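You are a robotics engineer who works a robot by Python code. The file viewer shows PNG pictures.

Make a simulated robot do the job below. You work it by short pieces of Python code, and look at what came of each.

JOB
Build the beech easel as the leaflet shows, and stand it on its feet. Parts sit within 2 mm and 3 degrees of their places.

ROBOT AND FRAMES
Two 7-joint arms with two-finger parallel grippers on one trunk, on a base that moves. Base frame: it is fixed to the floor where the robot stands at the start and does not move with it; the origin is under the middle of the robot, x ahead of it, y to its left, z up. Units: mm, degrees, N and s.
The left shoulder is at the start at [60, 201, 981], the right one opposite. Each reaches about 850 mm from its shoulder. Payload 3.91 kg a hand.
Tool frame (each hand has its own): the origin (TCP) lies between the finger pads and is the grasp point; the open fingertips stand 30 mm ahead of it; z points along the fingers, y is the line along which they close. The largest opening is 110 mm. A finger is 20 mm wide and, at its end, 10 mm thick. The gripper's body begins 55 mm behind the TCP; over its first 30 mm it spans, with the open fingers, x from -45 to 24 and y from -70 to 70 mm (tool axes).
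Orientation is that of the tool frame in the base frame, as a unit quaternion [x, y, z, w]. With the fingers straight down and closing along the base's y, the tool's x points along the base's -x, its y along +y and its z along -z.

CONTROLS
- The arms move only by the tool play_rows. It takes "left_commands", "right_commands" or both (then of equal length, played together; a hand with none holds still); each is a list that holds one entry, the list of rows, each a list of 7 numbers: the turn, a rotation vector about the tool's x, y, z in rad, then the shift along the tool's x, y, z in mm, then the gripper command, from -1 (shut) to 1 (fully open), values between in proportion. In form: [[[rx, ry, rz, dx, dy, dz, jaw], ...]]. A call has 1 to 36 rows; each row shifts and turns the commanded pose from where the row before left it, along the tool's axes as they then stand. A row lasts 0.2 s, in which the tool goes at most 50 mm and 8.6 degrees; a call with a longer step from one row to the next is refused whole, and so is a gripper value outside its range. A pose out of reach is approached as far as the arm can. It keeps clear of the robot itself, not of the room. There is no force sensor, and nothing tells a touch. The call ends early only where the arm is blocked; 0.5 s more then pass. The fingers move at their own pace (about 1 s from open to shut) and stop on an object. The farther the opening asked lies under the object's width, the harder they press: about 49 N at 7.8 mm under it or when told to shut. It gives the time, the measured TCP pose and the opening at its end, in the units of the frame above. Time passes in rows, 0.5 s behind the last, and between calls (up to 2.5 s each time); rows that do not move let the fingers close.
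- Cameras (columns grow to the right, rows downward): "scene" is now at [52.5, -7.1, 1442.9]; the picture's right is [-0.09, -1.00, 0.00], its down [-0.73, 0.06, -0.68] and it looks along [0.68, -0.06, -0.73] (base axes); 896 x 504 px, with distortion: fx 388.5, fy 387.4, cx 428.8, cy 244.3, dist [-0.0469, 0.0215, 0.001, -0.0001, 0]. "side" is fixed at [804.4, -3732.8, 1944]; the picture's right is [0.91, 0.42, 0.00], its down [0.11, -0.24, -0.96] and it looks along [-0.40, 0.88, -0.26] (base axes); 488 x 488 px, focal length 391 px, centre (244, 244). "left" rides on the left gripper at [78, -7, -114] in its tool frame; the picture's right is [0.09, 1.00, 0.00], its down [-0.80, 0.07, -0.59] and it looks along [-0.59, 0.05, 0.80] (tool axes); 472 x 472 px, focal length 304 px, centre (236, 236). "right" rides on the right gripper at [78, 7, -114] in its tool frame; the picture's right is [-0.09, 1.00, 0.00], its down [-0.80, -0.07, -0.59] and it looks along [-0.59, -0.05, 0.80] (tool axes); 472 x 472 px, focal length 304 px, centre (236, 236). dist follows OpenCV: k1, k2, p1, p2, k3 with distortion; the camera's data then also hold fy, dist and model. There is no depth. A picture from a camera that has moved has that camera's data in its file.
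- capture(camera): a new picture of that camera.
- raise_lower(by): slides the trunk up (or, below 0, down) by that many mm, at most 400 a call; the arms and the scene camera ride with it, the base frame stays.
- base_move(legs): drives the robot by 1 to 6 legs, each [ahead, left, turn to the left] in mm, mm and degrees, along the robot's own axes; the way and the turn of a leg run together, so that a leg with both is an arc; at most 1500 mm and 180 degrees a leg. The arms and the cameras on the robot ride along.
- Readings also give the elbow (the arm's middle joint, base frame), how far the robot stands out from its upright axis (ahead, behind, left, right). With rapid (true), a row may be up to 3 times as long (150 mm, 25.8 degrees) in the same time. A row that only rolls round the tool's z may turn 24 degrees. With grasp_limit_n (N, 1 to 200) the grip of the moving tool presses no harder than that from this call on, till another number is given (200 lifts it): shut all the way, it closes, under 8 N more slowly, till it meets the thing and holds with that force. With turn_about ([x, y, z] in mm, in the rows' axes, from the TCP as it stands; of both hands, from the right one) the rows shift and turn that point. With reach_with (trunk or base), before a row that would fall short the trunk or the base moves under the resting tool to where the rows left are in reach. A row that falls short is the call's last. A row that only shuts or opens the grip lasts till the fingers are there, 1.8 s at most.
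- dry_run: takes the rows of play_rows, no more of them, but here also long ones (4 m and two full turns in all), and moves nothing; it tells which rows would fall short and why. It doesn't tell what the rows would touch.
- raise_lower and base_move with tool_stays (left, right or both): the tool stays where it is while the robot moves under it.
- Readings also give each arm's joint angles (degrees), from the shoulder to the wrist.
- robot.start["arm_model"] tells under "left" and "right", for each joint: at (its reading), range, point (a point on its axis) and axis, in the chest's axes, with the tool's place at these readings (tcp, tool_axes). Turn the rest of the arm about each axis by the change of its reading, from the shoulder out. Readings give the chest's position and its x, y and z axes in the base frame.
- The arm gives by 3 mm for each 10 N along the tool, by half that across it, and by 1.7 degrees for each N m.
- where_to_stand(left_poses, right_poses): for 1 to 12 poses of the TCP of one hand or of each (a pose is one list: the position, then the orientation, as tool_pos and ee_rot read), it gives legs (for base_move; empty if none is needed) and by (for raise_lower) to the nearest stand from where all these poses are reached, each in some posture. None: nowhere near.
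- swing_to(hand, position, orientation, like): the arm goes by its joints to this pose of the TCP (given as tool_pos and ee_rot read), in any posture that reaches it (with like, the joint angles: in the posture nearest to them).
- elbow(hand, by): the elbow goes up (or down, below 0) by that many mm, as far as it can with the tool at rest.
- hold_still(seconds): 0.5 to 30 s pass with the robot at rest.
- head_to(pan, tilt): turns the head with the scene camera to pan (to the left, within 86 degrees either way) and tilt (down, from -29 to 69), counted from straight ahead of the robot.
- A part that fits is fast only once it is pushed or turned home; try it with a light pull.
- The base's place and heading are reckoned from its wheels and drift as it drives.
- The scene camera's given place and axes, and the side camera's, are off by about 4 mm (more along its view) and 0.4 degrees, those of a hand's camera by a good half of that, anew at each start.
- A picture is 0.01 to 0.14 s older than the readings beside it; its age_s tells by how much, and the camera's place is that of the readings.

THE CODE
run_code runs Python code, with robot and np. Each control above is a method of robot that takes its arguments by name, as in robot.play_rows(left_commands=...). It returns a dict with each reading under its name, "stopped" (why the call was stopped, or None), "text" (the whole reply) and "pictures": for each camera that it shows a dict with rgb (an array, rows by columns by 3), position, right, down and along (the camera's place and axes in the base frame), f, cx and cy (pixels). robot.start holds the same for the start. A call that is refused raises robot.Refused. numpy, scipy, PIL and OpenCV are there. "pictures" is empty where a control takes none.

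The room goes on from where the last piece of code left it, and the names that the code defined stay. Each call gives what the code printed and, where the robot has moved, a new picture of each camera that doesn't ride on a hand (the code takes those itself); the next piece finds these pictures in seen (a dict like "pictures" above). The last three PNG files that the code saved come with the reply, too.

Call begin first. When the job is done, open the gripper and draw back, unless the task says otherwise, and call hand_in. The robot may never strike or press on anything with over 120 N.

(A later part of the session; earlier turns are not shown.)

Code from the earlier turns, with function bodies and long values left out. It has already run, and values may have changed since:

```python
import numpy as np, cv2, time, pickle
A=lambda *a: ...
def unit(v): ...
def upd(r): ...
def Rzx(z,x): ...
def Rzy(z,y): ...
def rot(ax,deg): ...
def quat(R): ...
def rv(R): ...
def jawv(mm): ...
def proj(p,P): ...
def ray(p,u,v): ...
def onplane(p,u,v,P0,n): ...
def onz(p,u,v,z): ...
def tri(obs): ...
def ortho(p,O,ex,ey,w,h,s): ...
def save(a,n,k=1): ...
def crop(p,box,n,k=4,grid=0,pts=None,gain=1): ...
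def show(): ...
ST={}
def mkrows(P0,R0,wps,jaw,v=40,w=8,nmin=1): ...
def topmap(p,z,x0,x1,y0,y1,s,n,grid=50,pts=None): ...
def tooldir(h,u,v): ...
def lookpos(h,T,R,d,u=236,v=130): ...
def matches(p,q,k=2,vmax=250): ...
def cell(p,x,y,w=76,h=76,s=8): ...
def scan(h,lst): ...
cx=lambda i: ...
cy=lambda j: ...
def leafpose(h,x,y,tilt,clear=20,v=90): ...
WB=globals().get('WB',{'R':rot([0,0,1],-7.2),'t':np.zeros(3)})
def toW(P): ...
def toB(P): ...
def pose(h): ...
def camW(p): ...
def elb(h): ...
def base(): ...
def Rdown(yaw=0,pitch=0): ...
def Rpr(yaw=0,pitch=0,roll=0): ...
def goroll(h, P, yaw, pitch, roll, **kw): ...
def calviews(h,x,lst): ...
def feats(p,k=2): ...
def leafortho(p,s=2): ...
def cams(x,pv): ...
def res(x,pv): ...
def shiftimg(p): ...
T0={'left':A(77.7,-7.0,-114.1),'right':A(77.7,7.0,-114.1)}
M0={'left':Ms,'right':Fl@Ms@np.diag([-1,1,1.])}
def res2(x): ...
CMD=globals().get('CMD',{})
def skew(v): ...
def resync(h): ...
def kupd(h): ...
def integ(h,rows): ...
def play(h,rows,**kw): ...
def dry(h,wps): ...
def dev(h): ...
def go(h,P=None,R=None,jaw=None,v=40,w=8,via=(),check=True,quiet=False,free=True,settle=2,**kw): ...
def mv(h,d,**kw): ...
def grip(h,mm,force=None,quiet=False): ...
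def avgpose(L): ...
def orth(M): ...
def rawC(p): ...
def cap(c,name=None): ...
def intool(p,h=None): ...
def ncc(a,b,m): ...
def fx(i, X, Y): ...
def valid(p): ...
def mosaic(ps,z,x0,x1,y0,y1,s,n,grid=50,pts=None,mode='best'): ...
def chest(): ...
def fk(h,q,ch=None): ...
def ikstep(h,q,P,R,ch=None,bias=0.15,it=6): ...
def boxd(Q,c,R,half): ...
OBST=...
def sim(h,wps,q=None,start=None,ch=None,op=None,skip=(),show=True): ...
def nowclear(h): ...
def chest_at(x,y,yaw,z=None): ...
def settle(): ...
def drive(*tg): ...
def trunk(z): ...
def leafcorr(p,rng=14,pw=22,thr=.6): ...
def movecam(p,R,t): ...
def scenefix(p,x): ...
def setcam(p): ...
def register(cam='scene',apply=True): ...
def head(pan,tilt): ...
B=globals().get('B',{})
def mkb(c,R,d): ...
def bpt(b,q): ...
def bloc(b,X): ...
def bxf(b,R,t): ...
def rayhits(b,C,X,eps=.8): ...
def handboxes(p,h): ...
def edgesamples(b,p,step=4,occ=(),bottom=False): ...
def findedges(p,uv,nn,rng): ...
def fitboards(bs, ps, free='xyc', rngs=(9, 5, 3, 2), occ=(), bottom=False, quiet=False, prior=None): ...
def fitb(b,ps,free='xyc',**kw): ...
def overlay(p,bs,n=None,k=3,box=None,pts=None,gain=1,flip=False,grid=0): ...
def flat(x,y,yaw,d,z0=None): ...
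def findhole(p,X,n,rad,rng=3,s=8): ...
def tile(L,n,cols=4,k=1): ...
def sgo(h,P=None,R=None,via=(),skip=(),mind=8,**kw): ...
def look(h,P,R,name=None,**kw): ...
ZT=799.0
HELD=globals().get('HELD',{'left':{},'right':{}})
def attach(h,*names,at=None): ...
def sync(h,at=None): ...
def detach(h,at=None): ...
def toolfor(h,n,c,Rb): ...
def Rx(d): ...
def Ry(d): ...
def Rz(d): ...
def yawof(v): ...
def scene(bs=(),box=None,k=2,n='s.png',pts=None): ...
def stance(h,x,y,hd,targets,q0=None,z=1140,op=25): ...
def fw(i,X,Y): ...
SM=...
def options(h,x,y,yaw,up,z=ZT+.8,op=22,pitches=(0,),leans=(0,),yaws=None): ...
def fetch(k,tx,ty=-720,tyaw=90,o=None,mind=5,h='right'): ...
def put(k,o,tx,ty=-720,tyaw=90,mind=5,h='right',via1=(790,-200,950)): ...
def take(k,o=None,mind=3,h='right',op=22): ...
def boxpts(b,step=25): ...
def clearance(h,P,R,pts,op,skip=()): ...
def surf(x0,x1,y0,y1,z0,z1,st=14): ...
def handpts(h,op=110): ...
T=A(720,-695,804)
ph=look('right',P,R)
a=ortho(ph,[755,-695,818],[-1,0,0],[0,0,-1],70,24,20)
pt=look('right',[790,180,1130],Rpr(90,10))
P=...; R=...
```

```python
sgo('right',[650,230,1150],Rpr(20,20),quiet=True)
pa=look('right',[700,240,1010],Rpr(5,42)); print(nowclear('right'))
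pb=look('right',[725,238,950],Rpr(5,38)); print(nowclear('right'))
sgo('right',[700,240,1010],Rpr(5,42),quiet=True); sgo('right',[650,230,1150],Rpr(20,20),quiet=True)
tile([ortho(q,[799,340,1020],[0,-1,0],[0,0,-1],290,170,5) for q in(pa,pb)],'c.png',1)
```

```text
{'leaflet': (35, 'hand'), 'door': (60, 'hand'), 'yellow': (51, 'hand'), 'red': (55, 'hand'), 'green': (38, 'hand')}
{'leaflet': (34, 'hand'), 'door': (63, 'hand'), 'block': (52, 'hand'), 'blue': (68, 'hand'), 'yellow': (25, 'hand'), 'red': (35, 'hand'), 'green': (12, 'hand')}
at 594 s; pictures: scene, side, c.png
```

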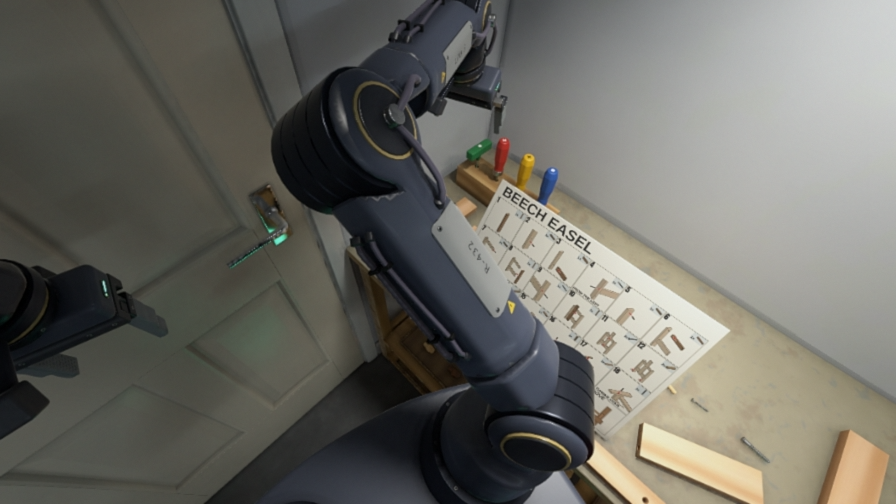

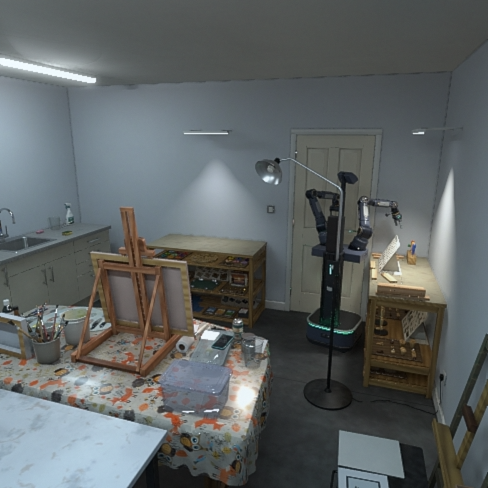

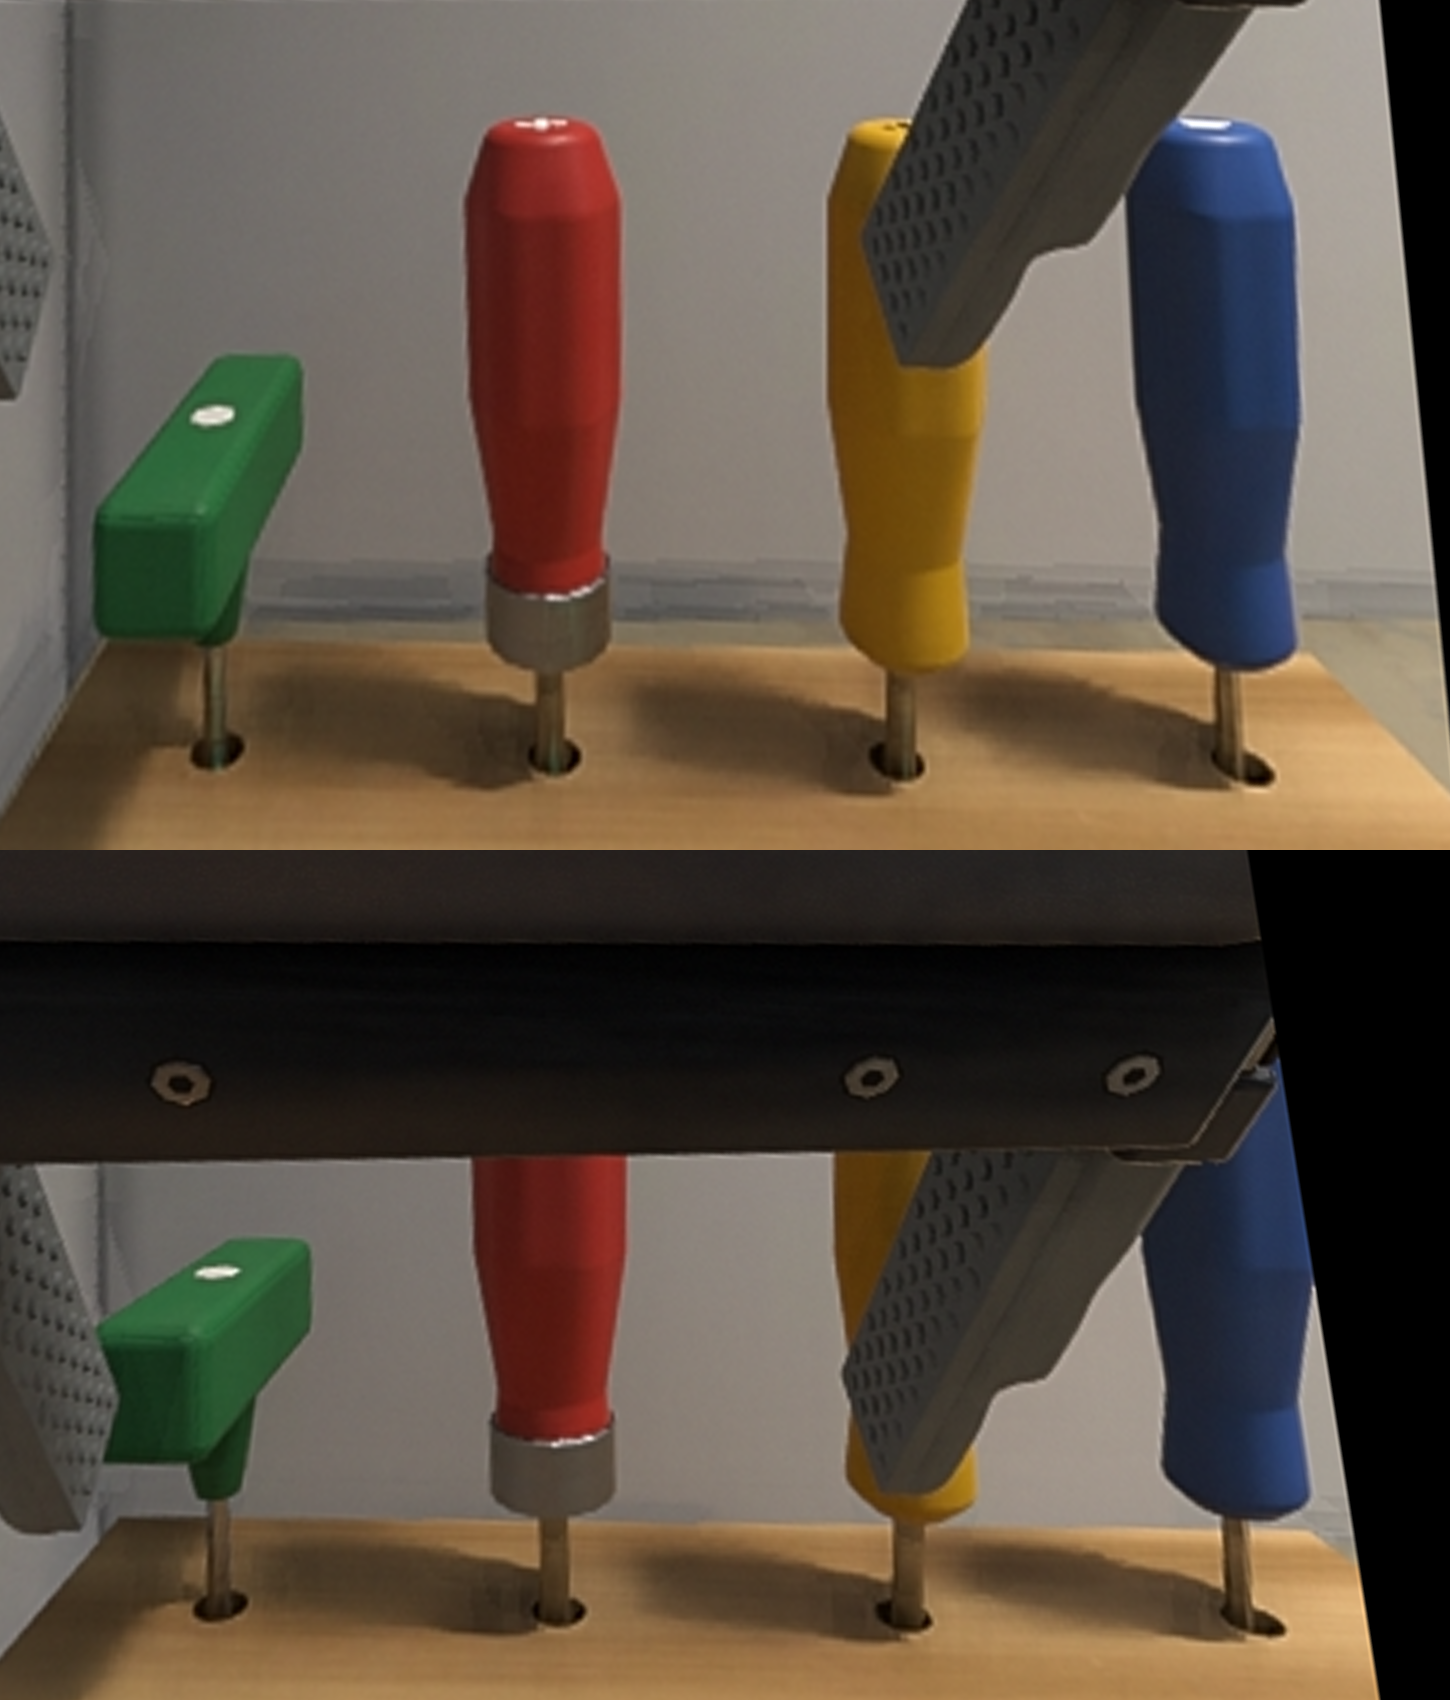

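```python
for nm,y in(('blue',92),('yellow',160),('red',229)): OBST[nm]=(A(798,y,933),np.eye(3),A(17,17,65))
OBST['green']=(A(800,297,905),np.eye(3),A(38,11,35))
def brel(P,R=None):
    b,hd,_=base(); Q=Rz(hd); return A(b[0],b[1],0)+Q@A(P), None if R is None else Q@R
def to_work(x=110,y=-480):
    b,hd,_=base(); drive((95,min(b[1],-360),hd),(95,-380,0),(x,y,0)); head(25,52); register(); head(0,52)
sgo('right',*brel([350,-260,1220],Rpr(0,10)),quiet=True)
to_work(); show()
```

```text
base (array([ 109.3, -478.7]), np.float64(0.46), 1130.7)
register n 153 shift [-1.03  4.91 -1.37] med res 0.25
left [ 438.976 -303.157 1200.7  ] z [ 0.172 -0.005 -0.985] x [-0.985  0.015 -0.172] open 79.6 q [-4.7, -7.5, 19.6, 113.4, -20.5, 73.5, 28.4]
right [ 454.216 -742.13  1220.1  ] z [ 0.176 -0.    -0.984] x [-0.984  0.021 -0.176] open 109.4 q [-92.6, 38.3, -121.6, 106.2, 20.8, 76.1, -33.1]
at 607 s; pictures: scene, side
```

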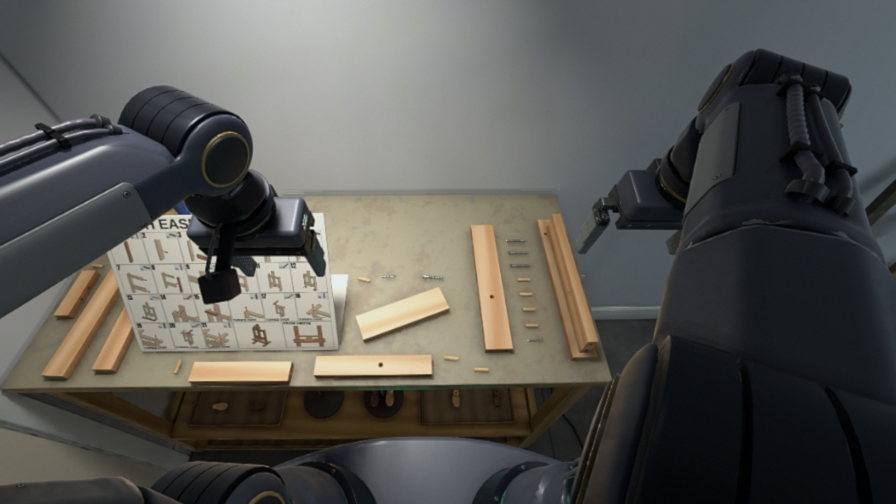

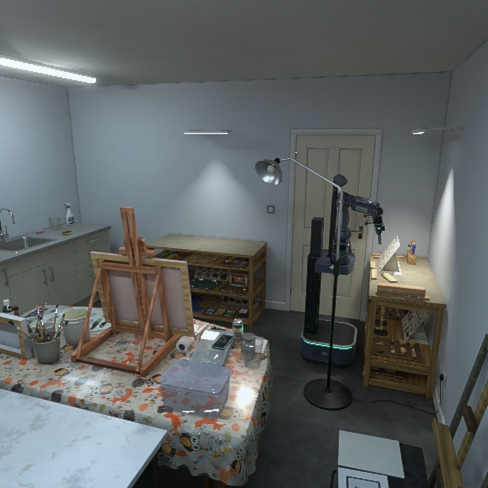

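```python
sgo('right',[480,-820,1050],Rpr(0,0),quiet=True)
p=look('left',[640,-630,940],Rpr(0,0),via=[([520,-450,1100],Rpr(0,10))],jaw=90); p2=look('left',[530,-630,940],Rpr(0,0))
B['A']=b=fitb(B['A'],[p,p2],'xyc')
Rg=Rpr(yawof(b['R'][:,0])); Pg=bpt(b,[-13,0,0]); Pg[2]=ZT+32
sgo('left',Pg+[0,0,45],Rg,jaw=76,quiet=True); go('left',Pg,v=12); assert np.abs(dev('left')[0]).max()<3
grip('left',0); attach('left','A'); mv('left',[0,0,70],v=15,quiet=True)
sgo('left',[500,-555,1080],Rx(-90)@Rpr(),via=[([560,-600,1050],Rg)],v=30,w=6,quiet=True); sync('left')
b=B['A']; Ph=b['c']+A(13,-22,0)
sgo('right',Ph+[0,-75,0],Rx(90)@Rpr(),via=[([528,-780,1080],Rx(45)@Rpr())],jaw=85,quiet=True)
p=cap('right'); overlay(p,[b],'c.png',2)
go('right',Ph,v=15); grip('right',0); attach('right','A'); grip('left',85); HELD['left']={}
mv('left',[0,70,0],v=25,quiet=True); sgo('left',[470,-330,1150],Rpr(0,10),quiet=True)
P,R=toolfor('right','A',[660,-615,ZT+10],Rx(180))
sgo('right',P+[0,0,60],R,via=[([590,-640,1020],Rx(40)@Rpr())],v=30,w=6,quiet=True)
go('right',P+[0,0,4],R,v=15,quiet=True); go('right',P+[0,0,-.5],R,v=3,free=False); grip('right',76); detach('right'); mv('right',[0,0,80],quiet=True)
pa=look('right',[600,-615,900],Rpr(),jaw=100); pb=look('right',[780,-615,920],Rpr(0,10))
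B['A']=b=fitb(mkb([660,-615,ZT+10],Rx(180),(340,56,20)),[pa,pb],'xyc')
tile([overlay(q,[b],k=2,flip=True) for q in(pa,pb)],'d.png')
```

```text
fit xyc [ 1.41 -0.1   0.31] n 101 inl 0.98 c [ 651.4 -635.1  808.7] d [340.  56.  20.] ax [1.    0.005 0.   ]
left at [ 640.  -636.   831.6] err [ 1.6 -0.8  0.6] rot [-0.1 -0.1 -0.3] open 76.6 elb [ 475. -412. 1189.] 
left opening 55.5 dev [ 1.3 -0.9  0.8] [ 0.  -0.1 -0.1]
right at [ 525.6 -598.4 1078.4] err [-0.   1.  -1.2] rot [-0.1  0.1  0. ] open 84.5 elb [ 387. -785. 1364.] 
right opening 55.5 dev [-0.5  0.4 -0.7] [ 0.1  0.2 -0.2]
left opening 84.9 dev [-0.1  0.1 -0.3] [ 0.2  0.2 -0. ]
right at [ 673.5 -615.1  833.9] err [0.5 0.2 3.7] rot [-0.  -0.   0.1] open 55.5 elb [ 456. -559. 1255.] 
right opening 75.6 dev [-0.4  0.1 -0.1] [-0.1  0.1  0.1]
fit xyc [-2.42 -0.49 -0.01] n 86 inl 1.0 c [ 657.6 -615.5  809. ] d [340.  56.  20.] ax [ 1. -0.  0.]
at 649 s; pictures: scene, side, c.png, d.png
```

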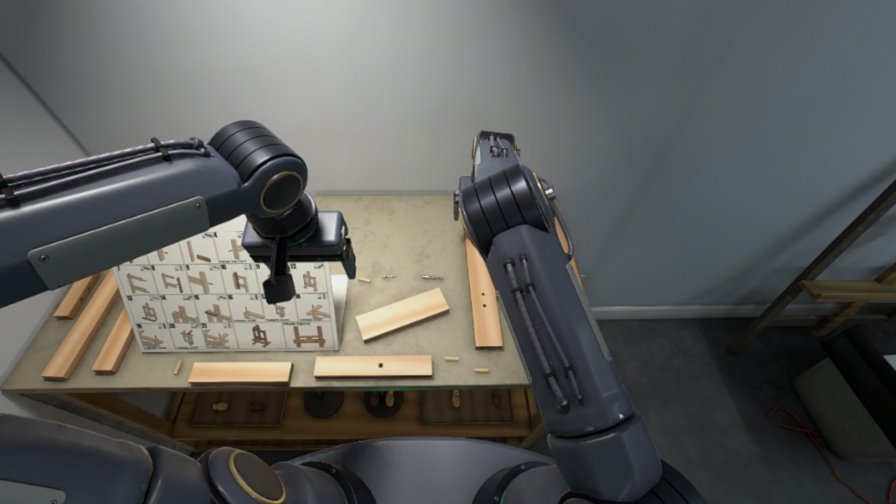

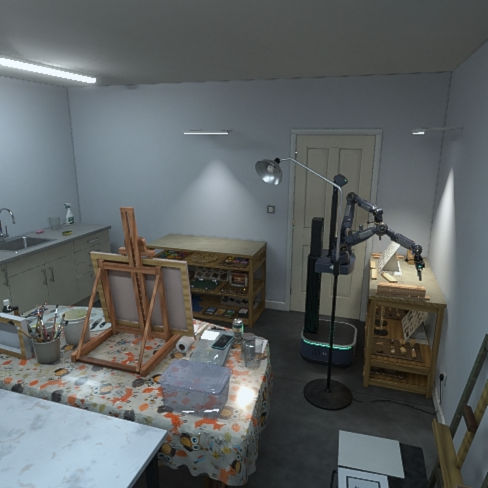

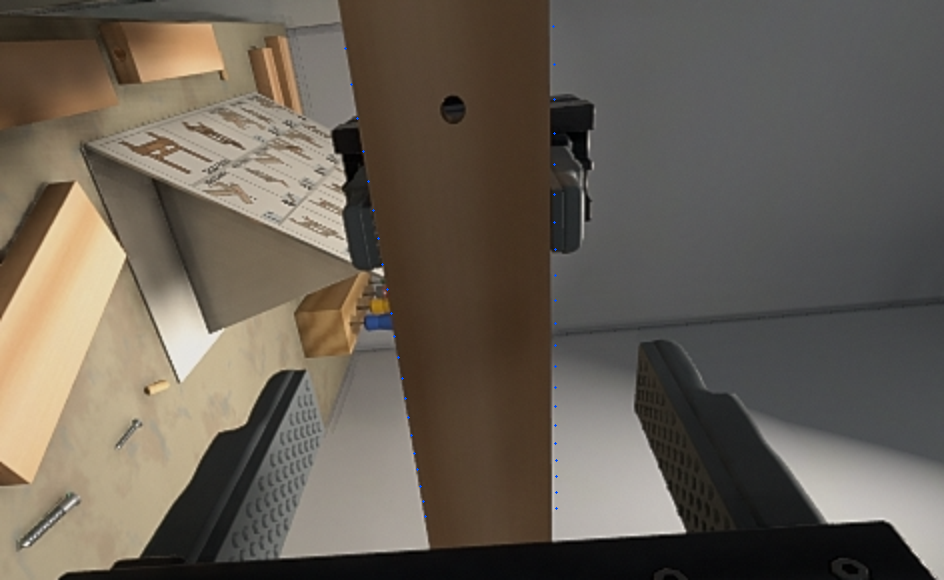

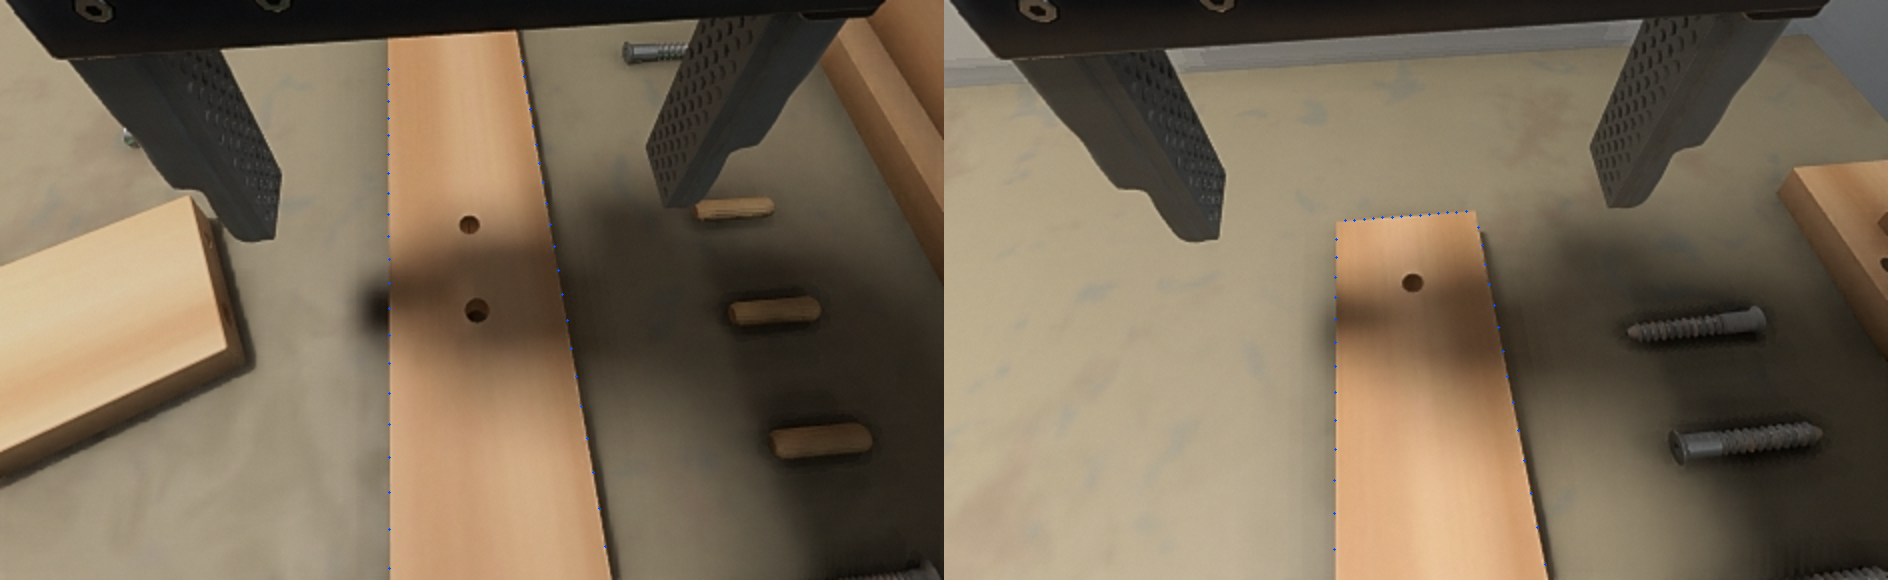

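```python
show()
b=B['A']; out=[]
for p,lx,r in[(pa,-72,4),(pa,-42,3.7),(pb,142,4)]:
    X,rr,sc,a=findhole(p,bpt(b,[lx,0,-10]),[0,0,1],r,5); print(X.round(1),bloc(b,X).round(1),round(rr,1),round(sc,3)); out.append(a)
lib10=r'''
def finddowel(p,x,y,w=26,s=6,z=None):
    z=ZT+4 if z is None else z
    a=ortho(p,[x+w,y+w,z],[0,-1,0],[-1,0,0],2*w,2*w,s); f=cv2.GaussianBlur(a.astype(np.float32),(0,0),2)
    c=(f[...,0]-f[...,2])/(f.sum(2)+20); bg=np.median(c); best=None
    c=np.clip(c-bg,0,.15).astype(np.float32); K=int(20*s)
    for th in np.arange(0,180,3.):
        u,v=np.meshgrid(np.arange(-K,K+1)/s,np.arange(-K,K+1)/s); X,Y=-v,-u
        al=X*np.cos(np.radians(th))+Y*np.sin(np.radians(th)); la=-X*np.sin(np.radians(th))+Y*np.cos(np.radians(th))
        i=(np.abs(al)<15)&(np.abs(la)<4); o=(np.abs(al)<19)&(np.abs(la)<8)&~i; k=(i/i.sum()-o/o.sum()).astype(np.float32)
        r=cv2.filter2D(c,-1,k,borderType=cv2.BORDER_CONSTANT); j,i=np.unravel_index(r.argmax(),r.shape)
        if best is None or r[j,i]>best[0]: best=(r[j,i],x+w-j/s,y+w-i/s,th)
    _,X,Y,th=best; d=A(np.cos(np.radians(th)),np.sin(np.radians(th))); n=A(-d[1],d[0]); a=np.ascontiguousarray(a)
    q=np.array([A(X,Y)+d*15*i+n*4*j for i,j in((1,1),(1,-1),(-1,-1),(-1,1))]); cv2.polylines(a,[np.c_[(y+w-q[:,1])*s,(x+w-q[:,0])*s].astype(np.int32)],True,(0,80,255),1)
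    return (round(X,2),round(Y,2),th),a
NOM={'left':[0,20,0,80,-20,80,0],'right':[0,20,0,80,-20,80,0]}
def home(h,P=None,R=None):
    Pd,Rd=brel([350,200 if h=='left' else -240,1150],Rpr(0,10)); P=Pd if P is None else A(P); R=Rd if R is None else R
    q,e,_=ikstep(h,NOM[h],P,R,it=60)
    r=upd(robot.swing_to(hand=h,position=toB(P).tolist(),orientation=quat(WB['R'].T@R),like=q.tolist()))
    upd(robot.hold_still(seconds=.6)); resync(h); print(h,'home',r['stopped'],ST[h+'_joint angles'])
'''
open('lib10.py','w').write(lib10); exec(lib10)
p=look('right',[490,-580,900],Rpr())
for k,(x,y) in dict(D9=(441,-597),D10=(466,-537)).items():
    SM[k],a=finddowel(p,x,y); out.append(a); print(k,SM[k])
tile(out,'c.png',5)
```

```text
left [ 470.019 -328.974 1149.1  ] z [ 0.172 -0.002 -0.985] x [-0.985 -0.001 -0.172] open 84.9 q [46.8, 8.4, 77.5, 116.1, -33.4, 67.5, 44.7]
right [ 779.38  -615.167  920.8  ] z [ 0.169 -0.006 -0.986] x [-0.986  0.005 -0.169] open 99.5 q [-25.9, 76.3, -50.0, 53.3, 32.8, 55.3, -8.4]
[ 584.3 -615.5  819. ] [-73.2   0.  -10. ] 3.6 0.338
[ 614.  -615.4  819. ] [-43.6  -0.1 -10. ] 3.3 0.364
[ 797.7 -615.5  819. ] [140.1   0.  -10. ] 3.6 0.338
D9 (np.float64(444.5), np.float64(-596.17), np.float64(87.0))
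D10 (np.float64(469.67), np.float64(-536.17), np.float64(87.0))
at 651 s; pictures: scene, side, c.png
```

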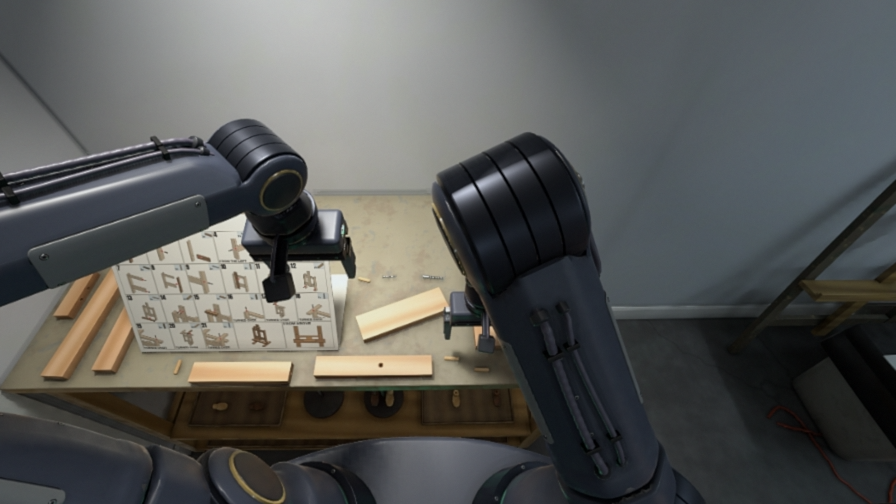

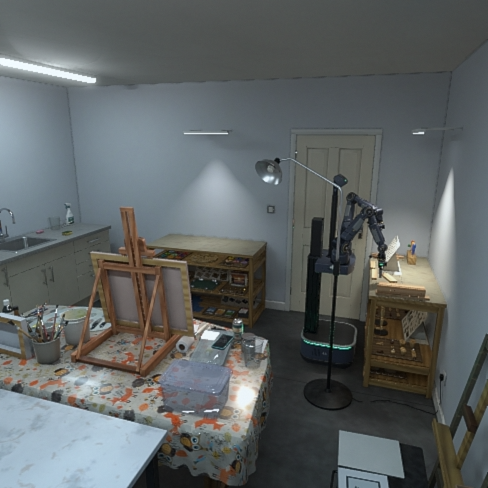

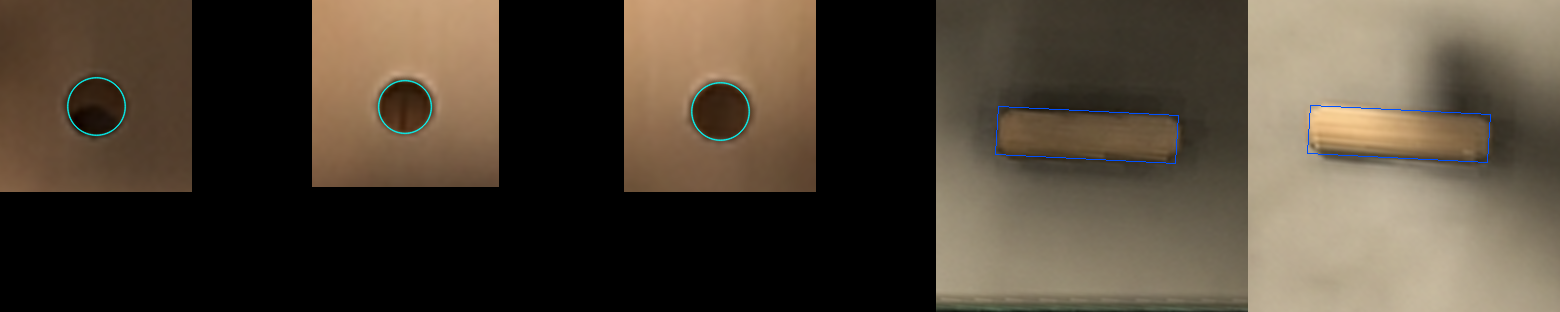

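```python
sgo('right',[500,-720,1150],Rpr(0,10),quiet=True); home('right'); home('left')
lib11=r'''
ROD=globals().get('ROD',{})
def rodgrasp(c,u,tilt,L=30,r=4,back=0.,side=-1):
    # rod centre c, u = horizontal direction of the free end; side -1: free end away from the camera
    u=unit(u); t=np.radians(tilt); z=np.sin(t)*u-np.cos(t)*A(0,0,1); x=side*(np.cos(t)*u+np.sin(t)*A(0,0,1))
    R=Rzx(z,x); C1=A(-side*10,0,30); rear=A(c)-u*L/2; Cw=rear+u*back; Cw[2]=ZT
    P=Cw-R@C1; tip=A(c)+u*L/2; tip[2]=ZT+r
    return P,R,{'tip':R.T@(tip-P),'u':R.T@u,'L':L,'r':r}
def pickrod(h,c,u,tilt,L=30,r=4,back=0.,side=-1,via=(),op=20,up=60,skip=(),press=.8):
    P,R,rod=rodgrasp(c,u,tilt,L,r,back,side)
    sgo(h,P+[0,0,up],R,via=via,jaw=op,quiet=True); sgo(h,P+[0,0,6],R,quiet=True,v=25,skip=['table',*skip],mind=2)
    assert np.abs(dev(h)[0]).max()<3.3,dev(h)
    go(h,P-[0,0,press],R,v=3,free=False,quiet=True); d=dev(h)[0]; w=grip(h,0,quiet=True)
    go(h,P+[0,0,up],R,v=20,quiet=True); print('pick dev',d,'width',w,ST[h+'_opening']); ROD[h]=rod
    assert ST[h+'_opening']>r*.7
def rodw(h,at=None):
    P,R=at or CMD[h]; r=ROD[h]; return P+R@r['tip'],R@r['u']
def rodpose(h,tip,u,zhint):
    # tool pose that puts the rod tip at tip along u, tool z leaning toward zhint
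    r=ROD[h]; R=Rzx(u,zhint)@Rzx(r['u'],[0,0,1] if abs(r['u'][2])<.95 else [-1,0,0]).T
    return A(tip)-R@r['tip'],R
def rodpts(tip,u,r,L,cam):
    n=unit(np.cross(u,tip-cam['position'])); return np.array([tip-u*s+n*r*k for s in np.arange(0,L+.1,3) for k in(-1,1)]+[tip])
def zoom(p,X,w=40,k=8,pts=None,gain=1):
    u,v=proj(p,X)[0]; u,v=int(u),int(v)
    return crop(p,(u-w,v-w,u+w,v+w),None,k,0,None if pts is None else proj(p,pts),gain)
'''
open('lib11.py','w').write(lib11); exec(lib11)
x,y,th=SM['D9']; u=-A(np.cos(np.radians(th)),np.sin(np.radians(th)),0)
pickrod('right',[x,y,ZT+4],u,25,via=[([480,-650,1000],Rpr(-45,5))])
print(ROD['right'])
H1=bpt(B['A'],[-73.2,0,-10])
P,R=rodpose('right',H1+[0,0,8],[0,0,-1],[0,1,0])
sim('right',[([520,-640,930],Rx(45)@CMD['right'][1]),(P+[0,0,40],R),(P,R)])
Ro=Rpr(-15,50); Po=lookpos('left',H1+[0,0,5],Ro,215,236,90); print(Po); sim('left',[(Po+[0,0,80],Ro),(Po,Ro)],op=110)
```

```text
right home None [-6.6, -5.5, 2.3, 117.0, -23.2, 63.3, 16.5]
left home None [-8.3, -3.7, 8.1, 118.0, -24.4, 63.3, 25.4]
right at [ 444.5 -579.6  889.6] err [-1.  -2.1 -0.8] rot [-0.6 -0.4 -0.2] open 19.7 elb [ 371. -555. 1370.] DEVIATES
pick dev [ 0.3 -0.9  1.4] width 6.1 6.1
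{'tip': array([-18.88 ,   0.   ,  39.053]), 'u': array([-0.906, -0.   ,  0.423]), 'L': 30, 'r': 4}
right ikerr 0.0 q [41. 68. 25. 84. 19. 55. 48.] elb [ 396. -919. 1179.] {'table': (40, 'hand'), 'A': (20, 'hand'), 'mast': (55, 'hand'), 'B': (12, 'hand')}
[ 536.719 -599.108  915.198]
left ikerr 0.0 q [ -45.   66.    2.  112. -128.   48.  150.] elb [ 387. -438. 1335.] {}
at 669 s; pictures: scene, side
```

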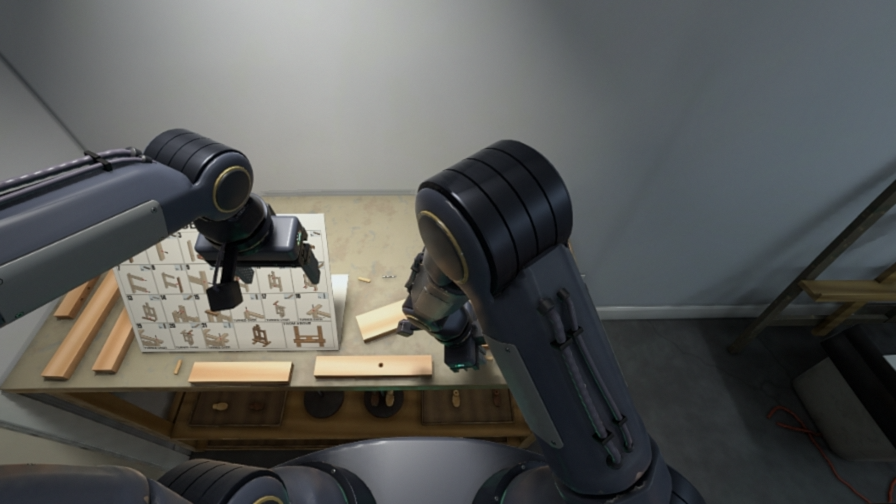

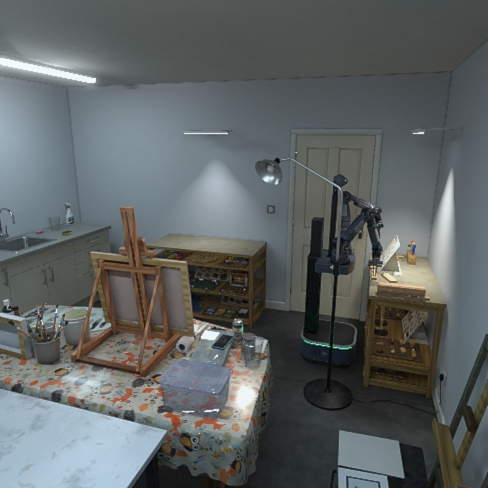

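```python
def other(h): return 'left' if h=='right' else 'right'
def segd(Q,a,b):
    t=np.clip((Q-a)@(b-a)/((b-a)@(b-a)),0,1); return np.linalg.norm(Q-a-t[:,None]*(b-a),axis=1)
def clearance(h,P,R,pts,op,skip=()):
    Q=P+handpts(h,op)@R.T; t=np.linspace(0,1,10)[:,None]
    U=pts[1]+t*(pts[3]-pts[1]); F=pts[3]+t*(pts[5]-pts[3]); out={}
    Hd=[P+boxpts(b)@R.T for b in HELD[h].values()]; Hd=np.vstack(Hd) if Hd else None
    obs=dict(OBST); obs.update({k:(b['c'],b['R'],b['d']/2) for k,b in B.items() if k not in HELD[h]})
    g=other(h); hb=handboxes({'cam':'x',g+'_pose':CMD[g],g+'_open':ST[g+'_opening']},g)
    for k,o in [*obs.items(),*[('ohand',(b['c'],b['R'],b['d']/2-2)) for b in hb]]:
        if k in skip: continue
        out[k]=min(out.get(k,(1e9,'')),(boxd(Q,*o).min(),'hand'),(boxd(U,*o).min()-68,'upper'),(boxd(F,*o).min()-50,'fore'),(1e9 if Hd is None else boxd(Hd,*o).min(),'held'))
    op_=fk(g,ST[g+'_joint angles'])[2]
    out['oarm']=min((min(segd(X,op_[a],op_[b]).min()-r-r2 for a,b,r in((1,3,62),(3,5,48))),nm) for X,r2,nm in((Q,0,'hand'),(U,62,'upper'),(F,48,'fore'),*([] if Hd is None else [(Hd,0,'held')])))
    return out
P,R=rodpose('right',H1+[0,0,3],[0,0,-1],[1,1.2,0])
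R0=CMD['right'][1]
sgo('right',P+[0,0,30],R,via=[([500,-640,930],Rx(45)@R0)],quiet=True); go('right',P,R,v=15)
Ro=Rpr(-40,48); Po=lookpos('left',H1+[0,0,5],Ro,215,236,80); print(Po); grip('left',4)
sim('left',[(Po+[-30,30,80],Ro),(Po,Ro)])
sgo('left',Po,Ro,via=[(Po+[-30,30,80],Ro)])
pl=cap('left'); pr=cap('right'); tip,u=rodw('right',pl['right_pose'])
ring=lambda c,r,n=(0,0,1):np.array([c+Rzx(n,[.6,.7,.1])@A(r*np.cos(a),r*np.sin(a),0) for a in np.arange(8)*np.pi/4])
tile([zoom(q,H1,40,9,np.vstack([rodpts(tip,u,4,12,q),ring(H1,4)]),1.5) for q in(pl,pr)],'c.png')
```

```text
right at [ 567.5 -636.3  854.9] err [ 0.6  0.2 -0.7] rot [-0.  -0.1  0. ] open 6.1 elb [ 263. -994. 1074.] 
[ 553.161 -584.109  921.697]
left opening 4.6 dev [ 1.6 -0.1 -0.7] [-0.4  0.4  0.1]
left ikerr 0.0 q [ -18.   61.   16.  116. -155.   38.  130.] elb [ 454. -310. 1316.] {'ohand': (33, 'hand')}
left at [ 554.6 -584.7  921.8] err [ 1.5 -0.5  0.1] rot [-0.   0.4 -0. ] open 4.6 elb [ 455. -306. 1317.]
at 679 s; pictures: scene, side, c.png
```

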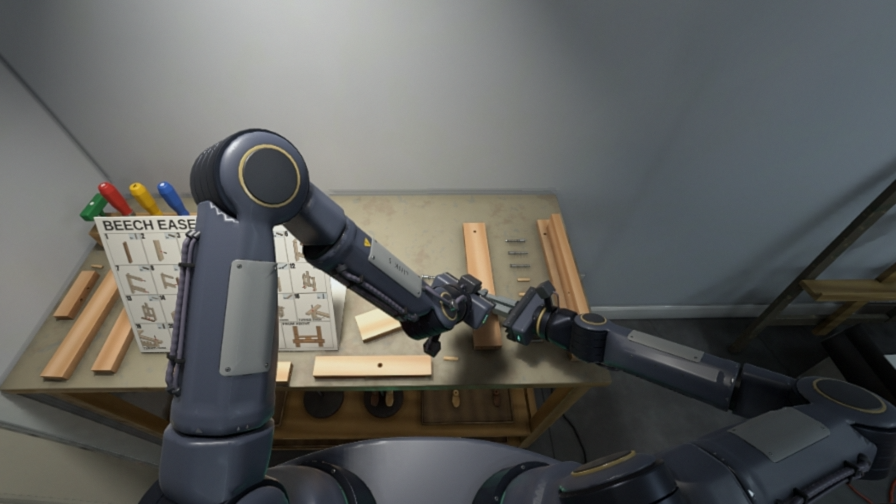

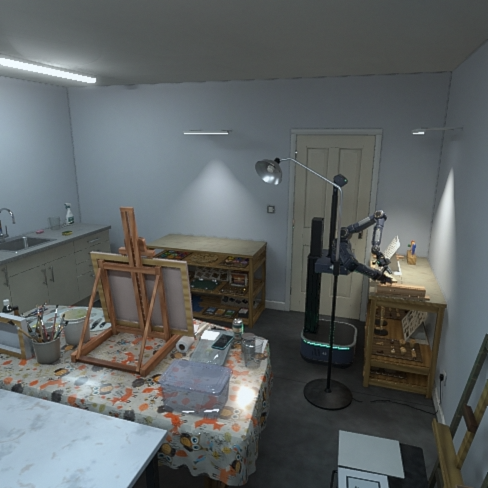

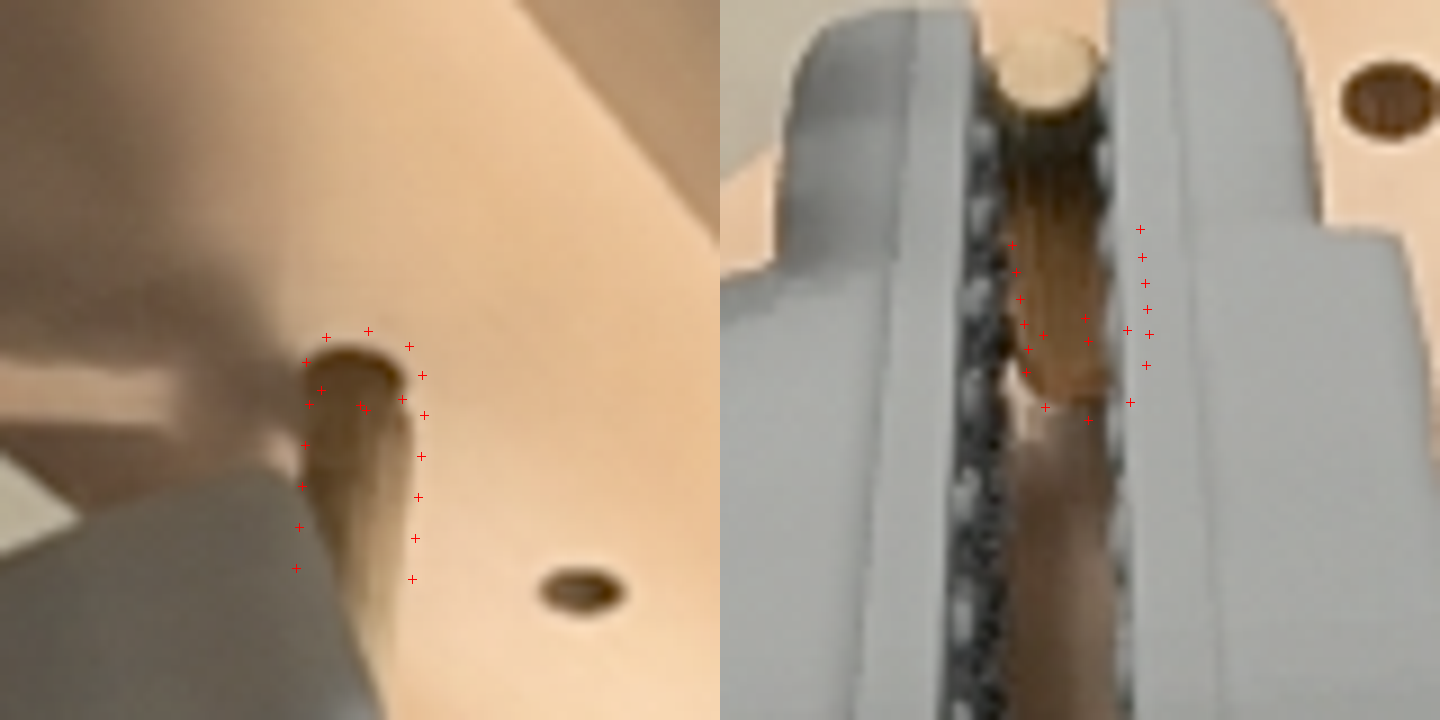

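```python
print(nowclear('right'))
mv('right',[0,0,10],quiet=True)
r=upd(robot.elbow(hand='right',by=120)); print(r['stopped'],elb('right'),dev('right'),ST['right_joint angles'])
go('right',P+[0,0,5],R,v=5); go('right',P,R,v=3)
out=[zoom(cap('left'),H1,30,6,gain=1.5)]
for d in (2,4,6,8,10,12):
    go('right',P-[0,0,d],R,v=1,free=False,quiet=True); pl=cap('left'); print(d,dev('right'),ST['right_opening']); out.append(zoom(pl,H1,30,6,gain=1.5))
    if dev('right')[0][2]>4: break
tile(out,'c.png',4)
```

```text
{'table': (35, 'hand'), 'lamp': (19, 'upper'), 'A': (15, 'hand'), 'mast': (46, 'hand'), 'lrail': (74, 'hand'), 'B': (21, 'hand'), 'ohand': (34, 'hand')}
None [ 266. -998. 1084.] (array([-0.5,  0.4, -0.6]), array([-0.1, -0. , -0.1])) [70.8, 77.8, 51.4, 116.2, -18.6, -0.7, 86.9]
right at [ 567.  -635.9  861.1] err [0.2 0.6 0.5] rot [0.1 0.  0. ] open 6.1 elb [ 268. -998. 1081.] 
right at [ 565.4 -636.5  855.7] err [-1.4  0.   0.1] rot [ 0.1 -0.1  0.1] open 6.1 elb [ 264. -996. 1075.] 
2 (array([1.1, 1.1, 1.4]), array([ 0.1, -0.1,  0.1])) 6.1
4 (array([-0.2,  0.3,  1.4]), array([0.1, 0. , 0. ])) 6.1
6 (array([0.3, 0.1, 2.2]), array([ 0.2, -0.1,  0. ])) 6.1
8 (array([-1. ,  1.1,  1.2]), array([ 0.4, -0.3,  0.1])) 6.1
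10 (array([-0.6, -0.2,  2.8]), array([ 0.3, -0.4,  0. ])) 6.1
12 (array([0.3, 0.2, 3. ]), array([ 0.4, -0.4,  0.1])) 6.1
at 690 s; pictures: scene, side, c.png
```

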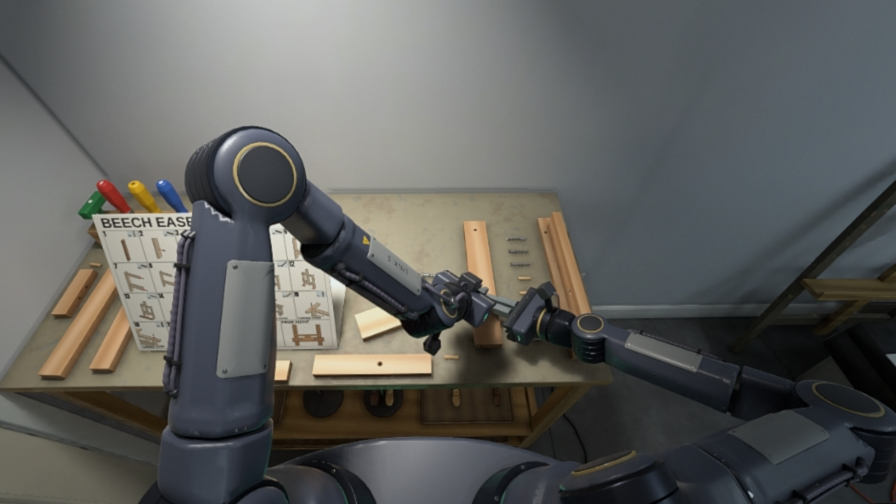

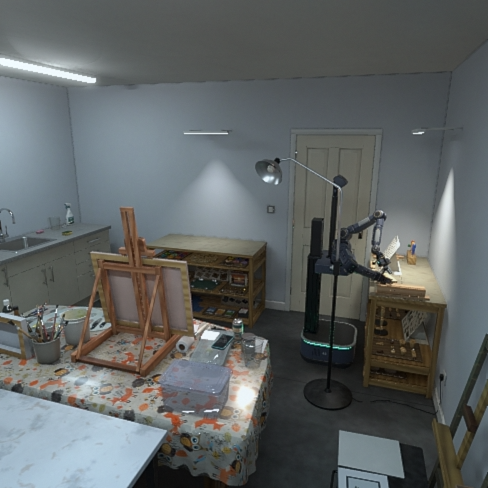

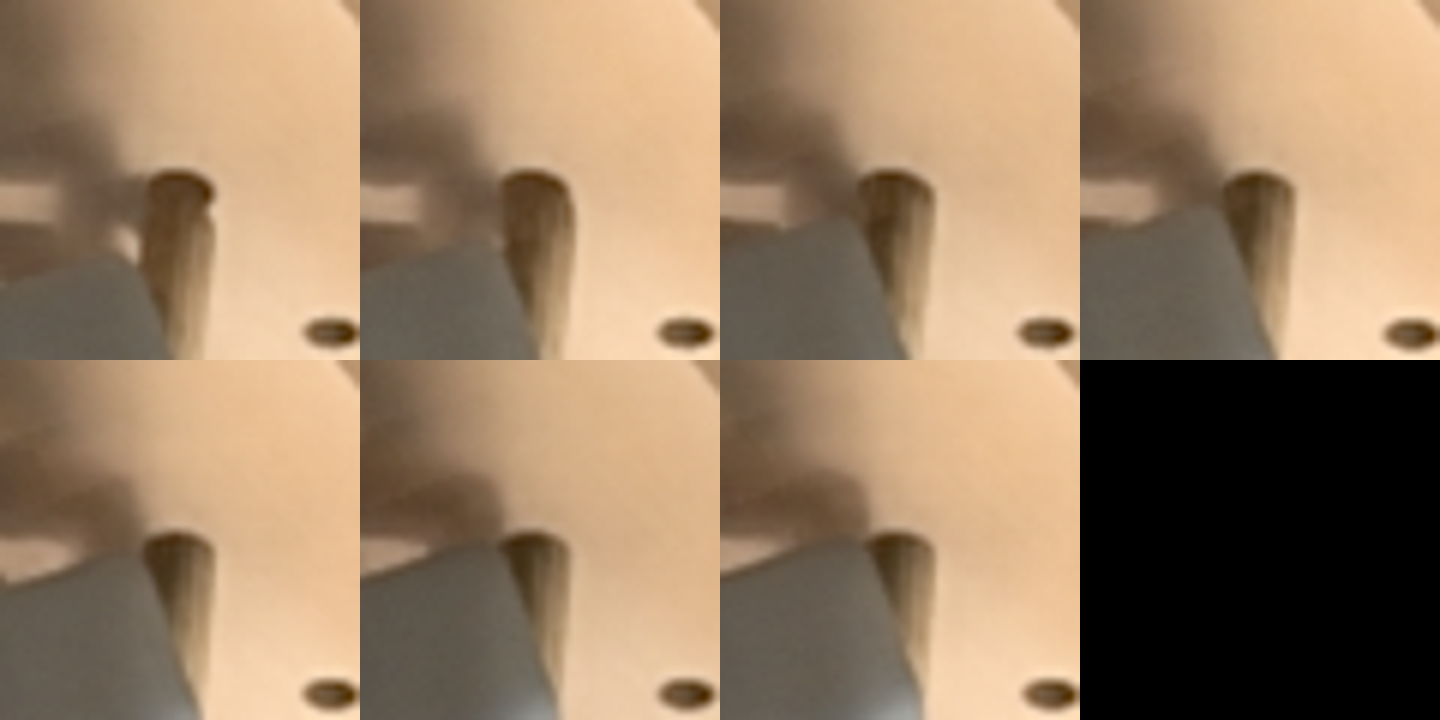

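```python
for d in (14,16):
    go('right',P-[0,0,d],R,v=1,free=False,quiet=True); print(d,dev('right'))
go('right',P-[0,0,12.5],R,v=2,free=False,quiet=True); print(dev('right'))
grip('right',22); mv('right',[0,0,50],v=15)
pl=cap('left'); out=[zoom(pl,H1+[0,0,10],40,6,rodpts(H1+[0,0,20],A(0,0,1),4,20,pl),gain=1.5)]
sgo('right',[560,-690,960],Rpr(20,10),via=[(CMD['right'][0]+[20,-20,40],rot([1.2,-1,0],30)@R)],quiet=True) if False else None
show(); tile(out,'c.png')
Rv=Rpr(-40,0)
sim('right',[([590,-680,950],Rv)]); sim('right',[([590,-680,950],Rpr(-130,0))]); print(dry('right',[(A(590,-680,950),Rpr(-130,0))])['text'])
```

```text
14 (array([-0.3,  0.1,  5.1]), array([ 0.4, -0.5,  0.1]))
16 (array([-0.2,  0.6,  4.7]), array([ 0.7, -0.7,  0. ]))
(array([-0.1,  0.5,  1.4]), array([ 0.3, -0.4,  0. ]))
right opening 22.0 dev [0.6 0.4 0.8] [-0.   0.2  0.1]
right at [ 566.6 -636.7  894.6] err [-0.2 -0.1  1.5] rot [-0.   0.2  0.1] open 22.0 elb [ 268. -997. 1113.] 
left [ 554.542 -584.637  922.1  ] z [ 0.564 -0.478 -0.673] x [-0.518  0.43  -0.74 ] open 4.6 q [-16.8, 60.9, 17.5, 115.9, -154.5, 37.5, 128.6]
right [ 566.594 -636.691  894.6  ] z [ 0.577  0.697 -0.425] x [0.273 0.325 0.905] open 22.0 q [70.1, 74.0, 52.7, 118.2, -15.4, -0.7, 87.5]
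right ikerr 0.0 q [  6.  41.  11.  98. -38.  49.  69.] elb [ 385. -793. 1361.] {'lamp': (50, 'upper'), 'A': (55, 'hand'), 'B': (57, 'hand'), 'ohand': (5, 'hand')}
right ikerr 0.0 q [-19.  43. -23.  98.  -7.  42. 135.] elb [ 384. -699. 1388.] {'A': (58, 'hand'), 'B': (60, 'hand'), 'ohand': (3, 'hand')}
every row is in reach
at 696 s; pictures: scene, side, c.png
```

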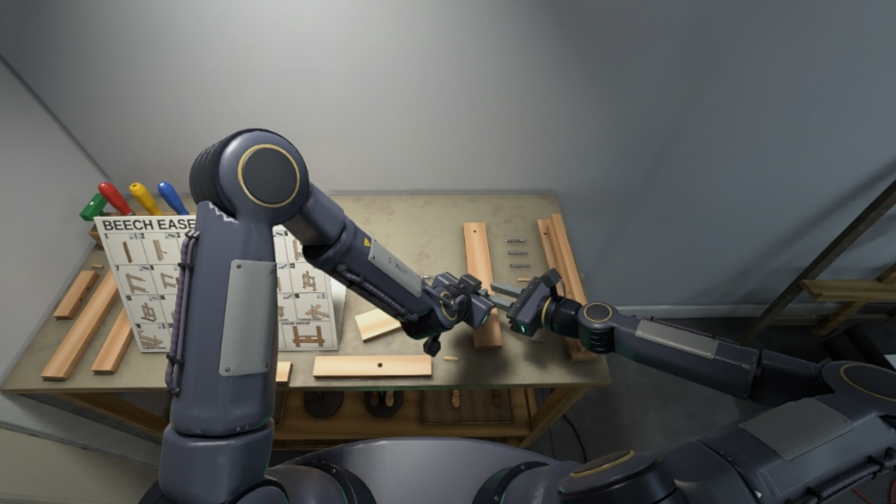

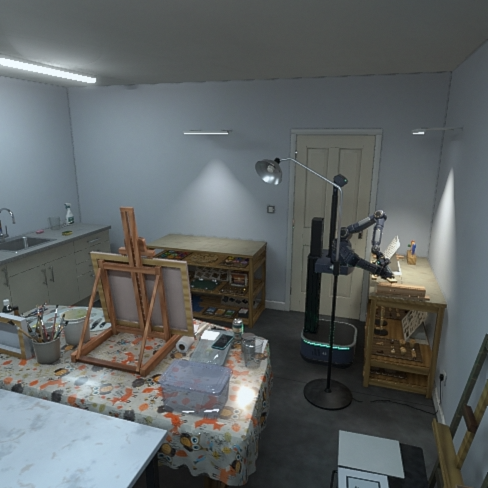

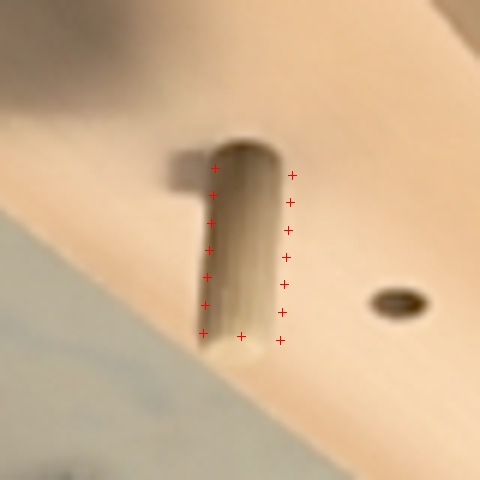

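```python
Po=lookpos('left',H1+[0,0,10],Rpr(-40,55),290,236,80); sgo('left',Po,Rpr(-40,55),quiet=True)
sgo('right',[590,-690,960],Rpr(-90,0),jaw=0); print(nowclear('right'))
def meas(h):
    p=cap(h); Rt=orth(rawC(p))@M0[h].T; return avgpose([(1/.36,1/.006,*pose(h)),(1/.27,1/.0025,p['raw']['position']-Rt@T0[h],Rt)])
def press(h,X,R,steps,v=3,off=(0,0,30),show=True,stop=None):
    # X: point where the fingertip middle first meets the thing; steps: commanded overtravel along tool z
    P0=A(X)-R@A(off); rec=[]
    for s in steps:
        go(h,P0+R[:,2]*s,R,v=v,free=False,quiet=True); d=R.T@(meas(h)[0]-P0); rec.append((s,d[2],(s-d[2])/.3))
        if show: print('cmd %.1f went %.1f F~%.0f lat'%rec[-1],d[:2].round(1))
        if stop and rec[-1][2]>stop: break
    return rec
R=Rpr(-90,0); X=H1+[0,0,21.3]
sgo('right',X+[0,0,45],R,quiet=True); go('right',X+[0,0,33],R,v=5)
press('right',X,R,[3,6,9,12,15,18,21],stop=52)
go('right',X+[0,0,60],R,v=8,quiet=True)
pl=cap('left'); tile([zoom(pl,H1+[0,0,10],30,10,rodpts(H1+[0,0,18],A(0,0,1),4,18,pl),gain=1.5)],'c.png')
```

```text
right at [ 589.7 -689.7  960.3] err [-0.3  0.3  0.3] rot [0.1 0.1 0.1] open 0.2 elb [ 374. -782. 1375.] 
{}
right at [ 583.9 -615.5  873.1] err [-0.5  0.  -0.2] rot [0.2 0.1 0.1] open 0.2 elb [ 432. -728. 1328.] 
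cmd 3.0 went -1.1 F~14 lat [ 0.6 -0.4]
cmd 6.0 went 0.6 F~18 lat [ 1.1 -0.4]
cmd 9.0 went 1.0 F~27 lat [ 1.5 -0.7]
cmd 12.0 went 3.6 F~28 lat [ 0.8 -0.5]
cmd 15.0 went 2.9 F~40 lat [ 1.3 -0.5]
cmd 18.0 went 2.9 F~50 lat [ 1.3 -0.4]
cmd 21.0 went 3.3 F~59 lat [ 1.  -0.1]
at 709 s; pictures: scene, side, c.png
```

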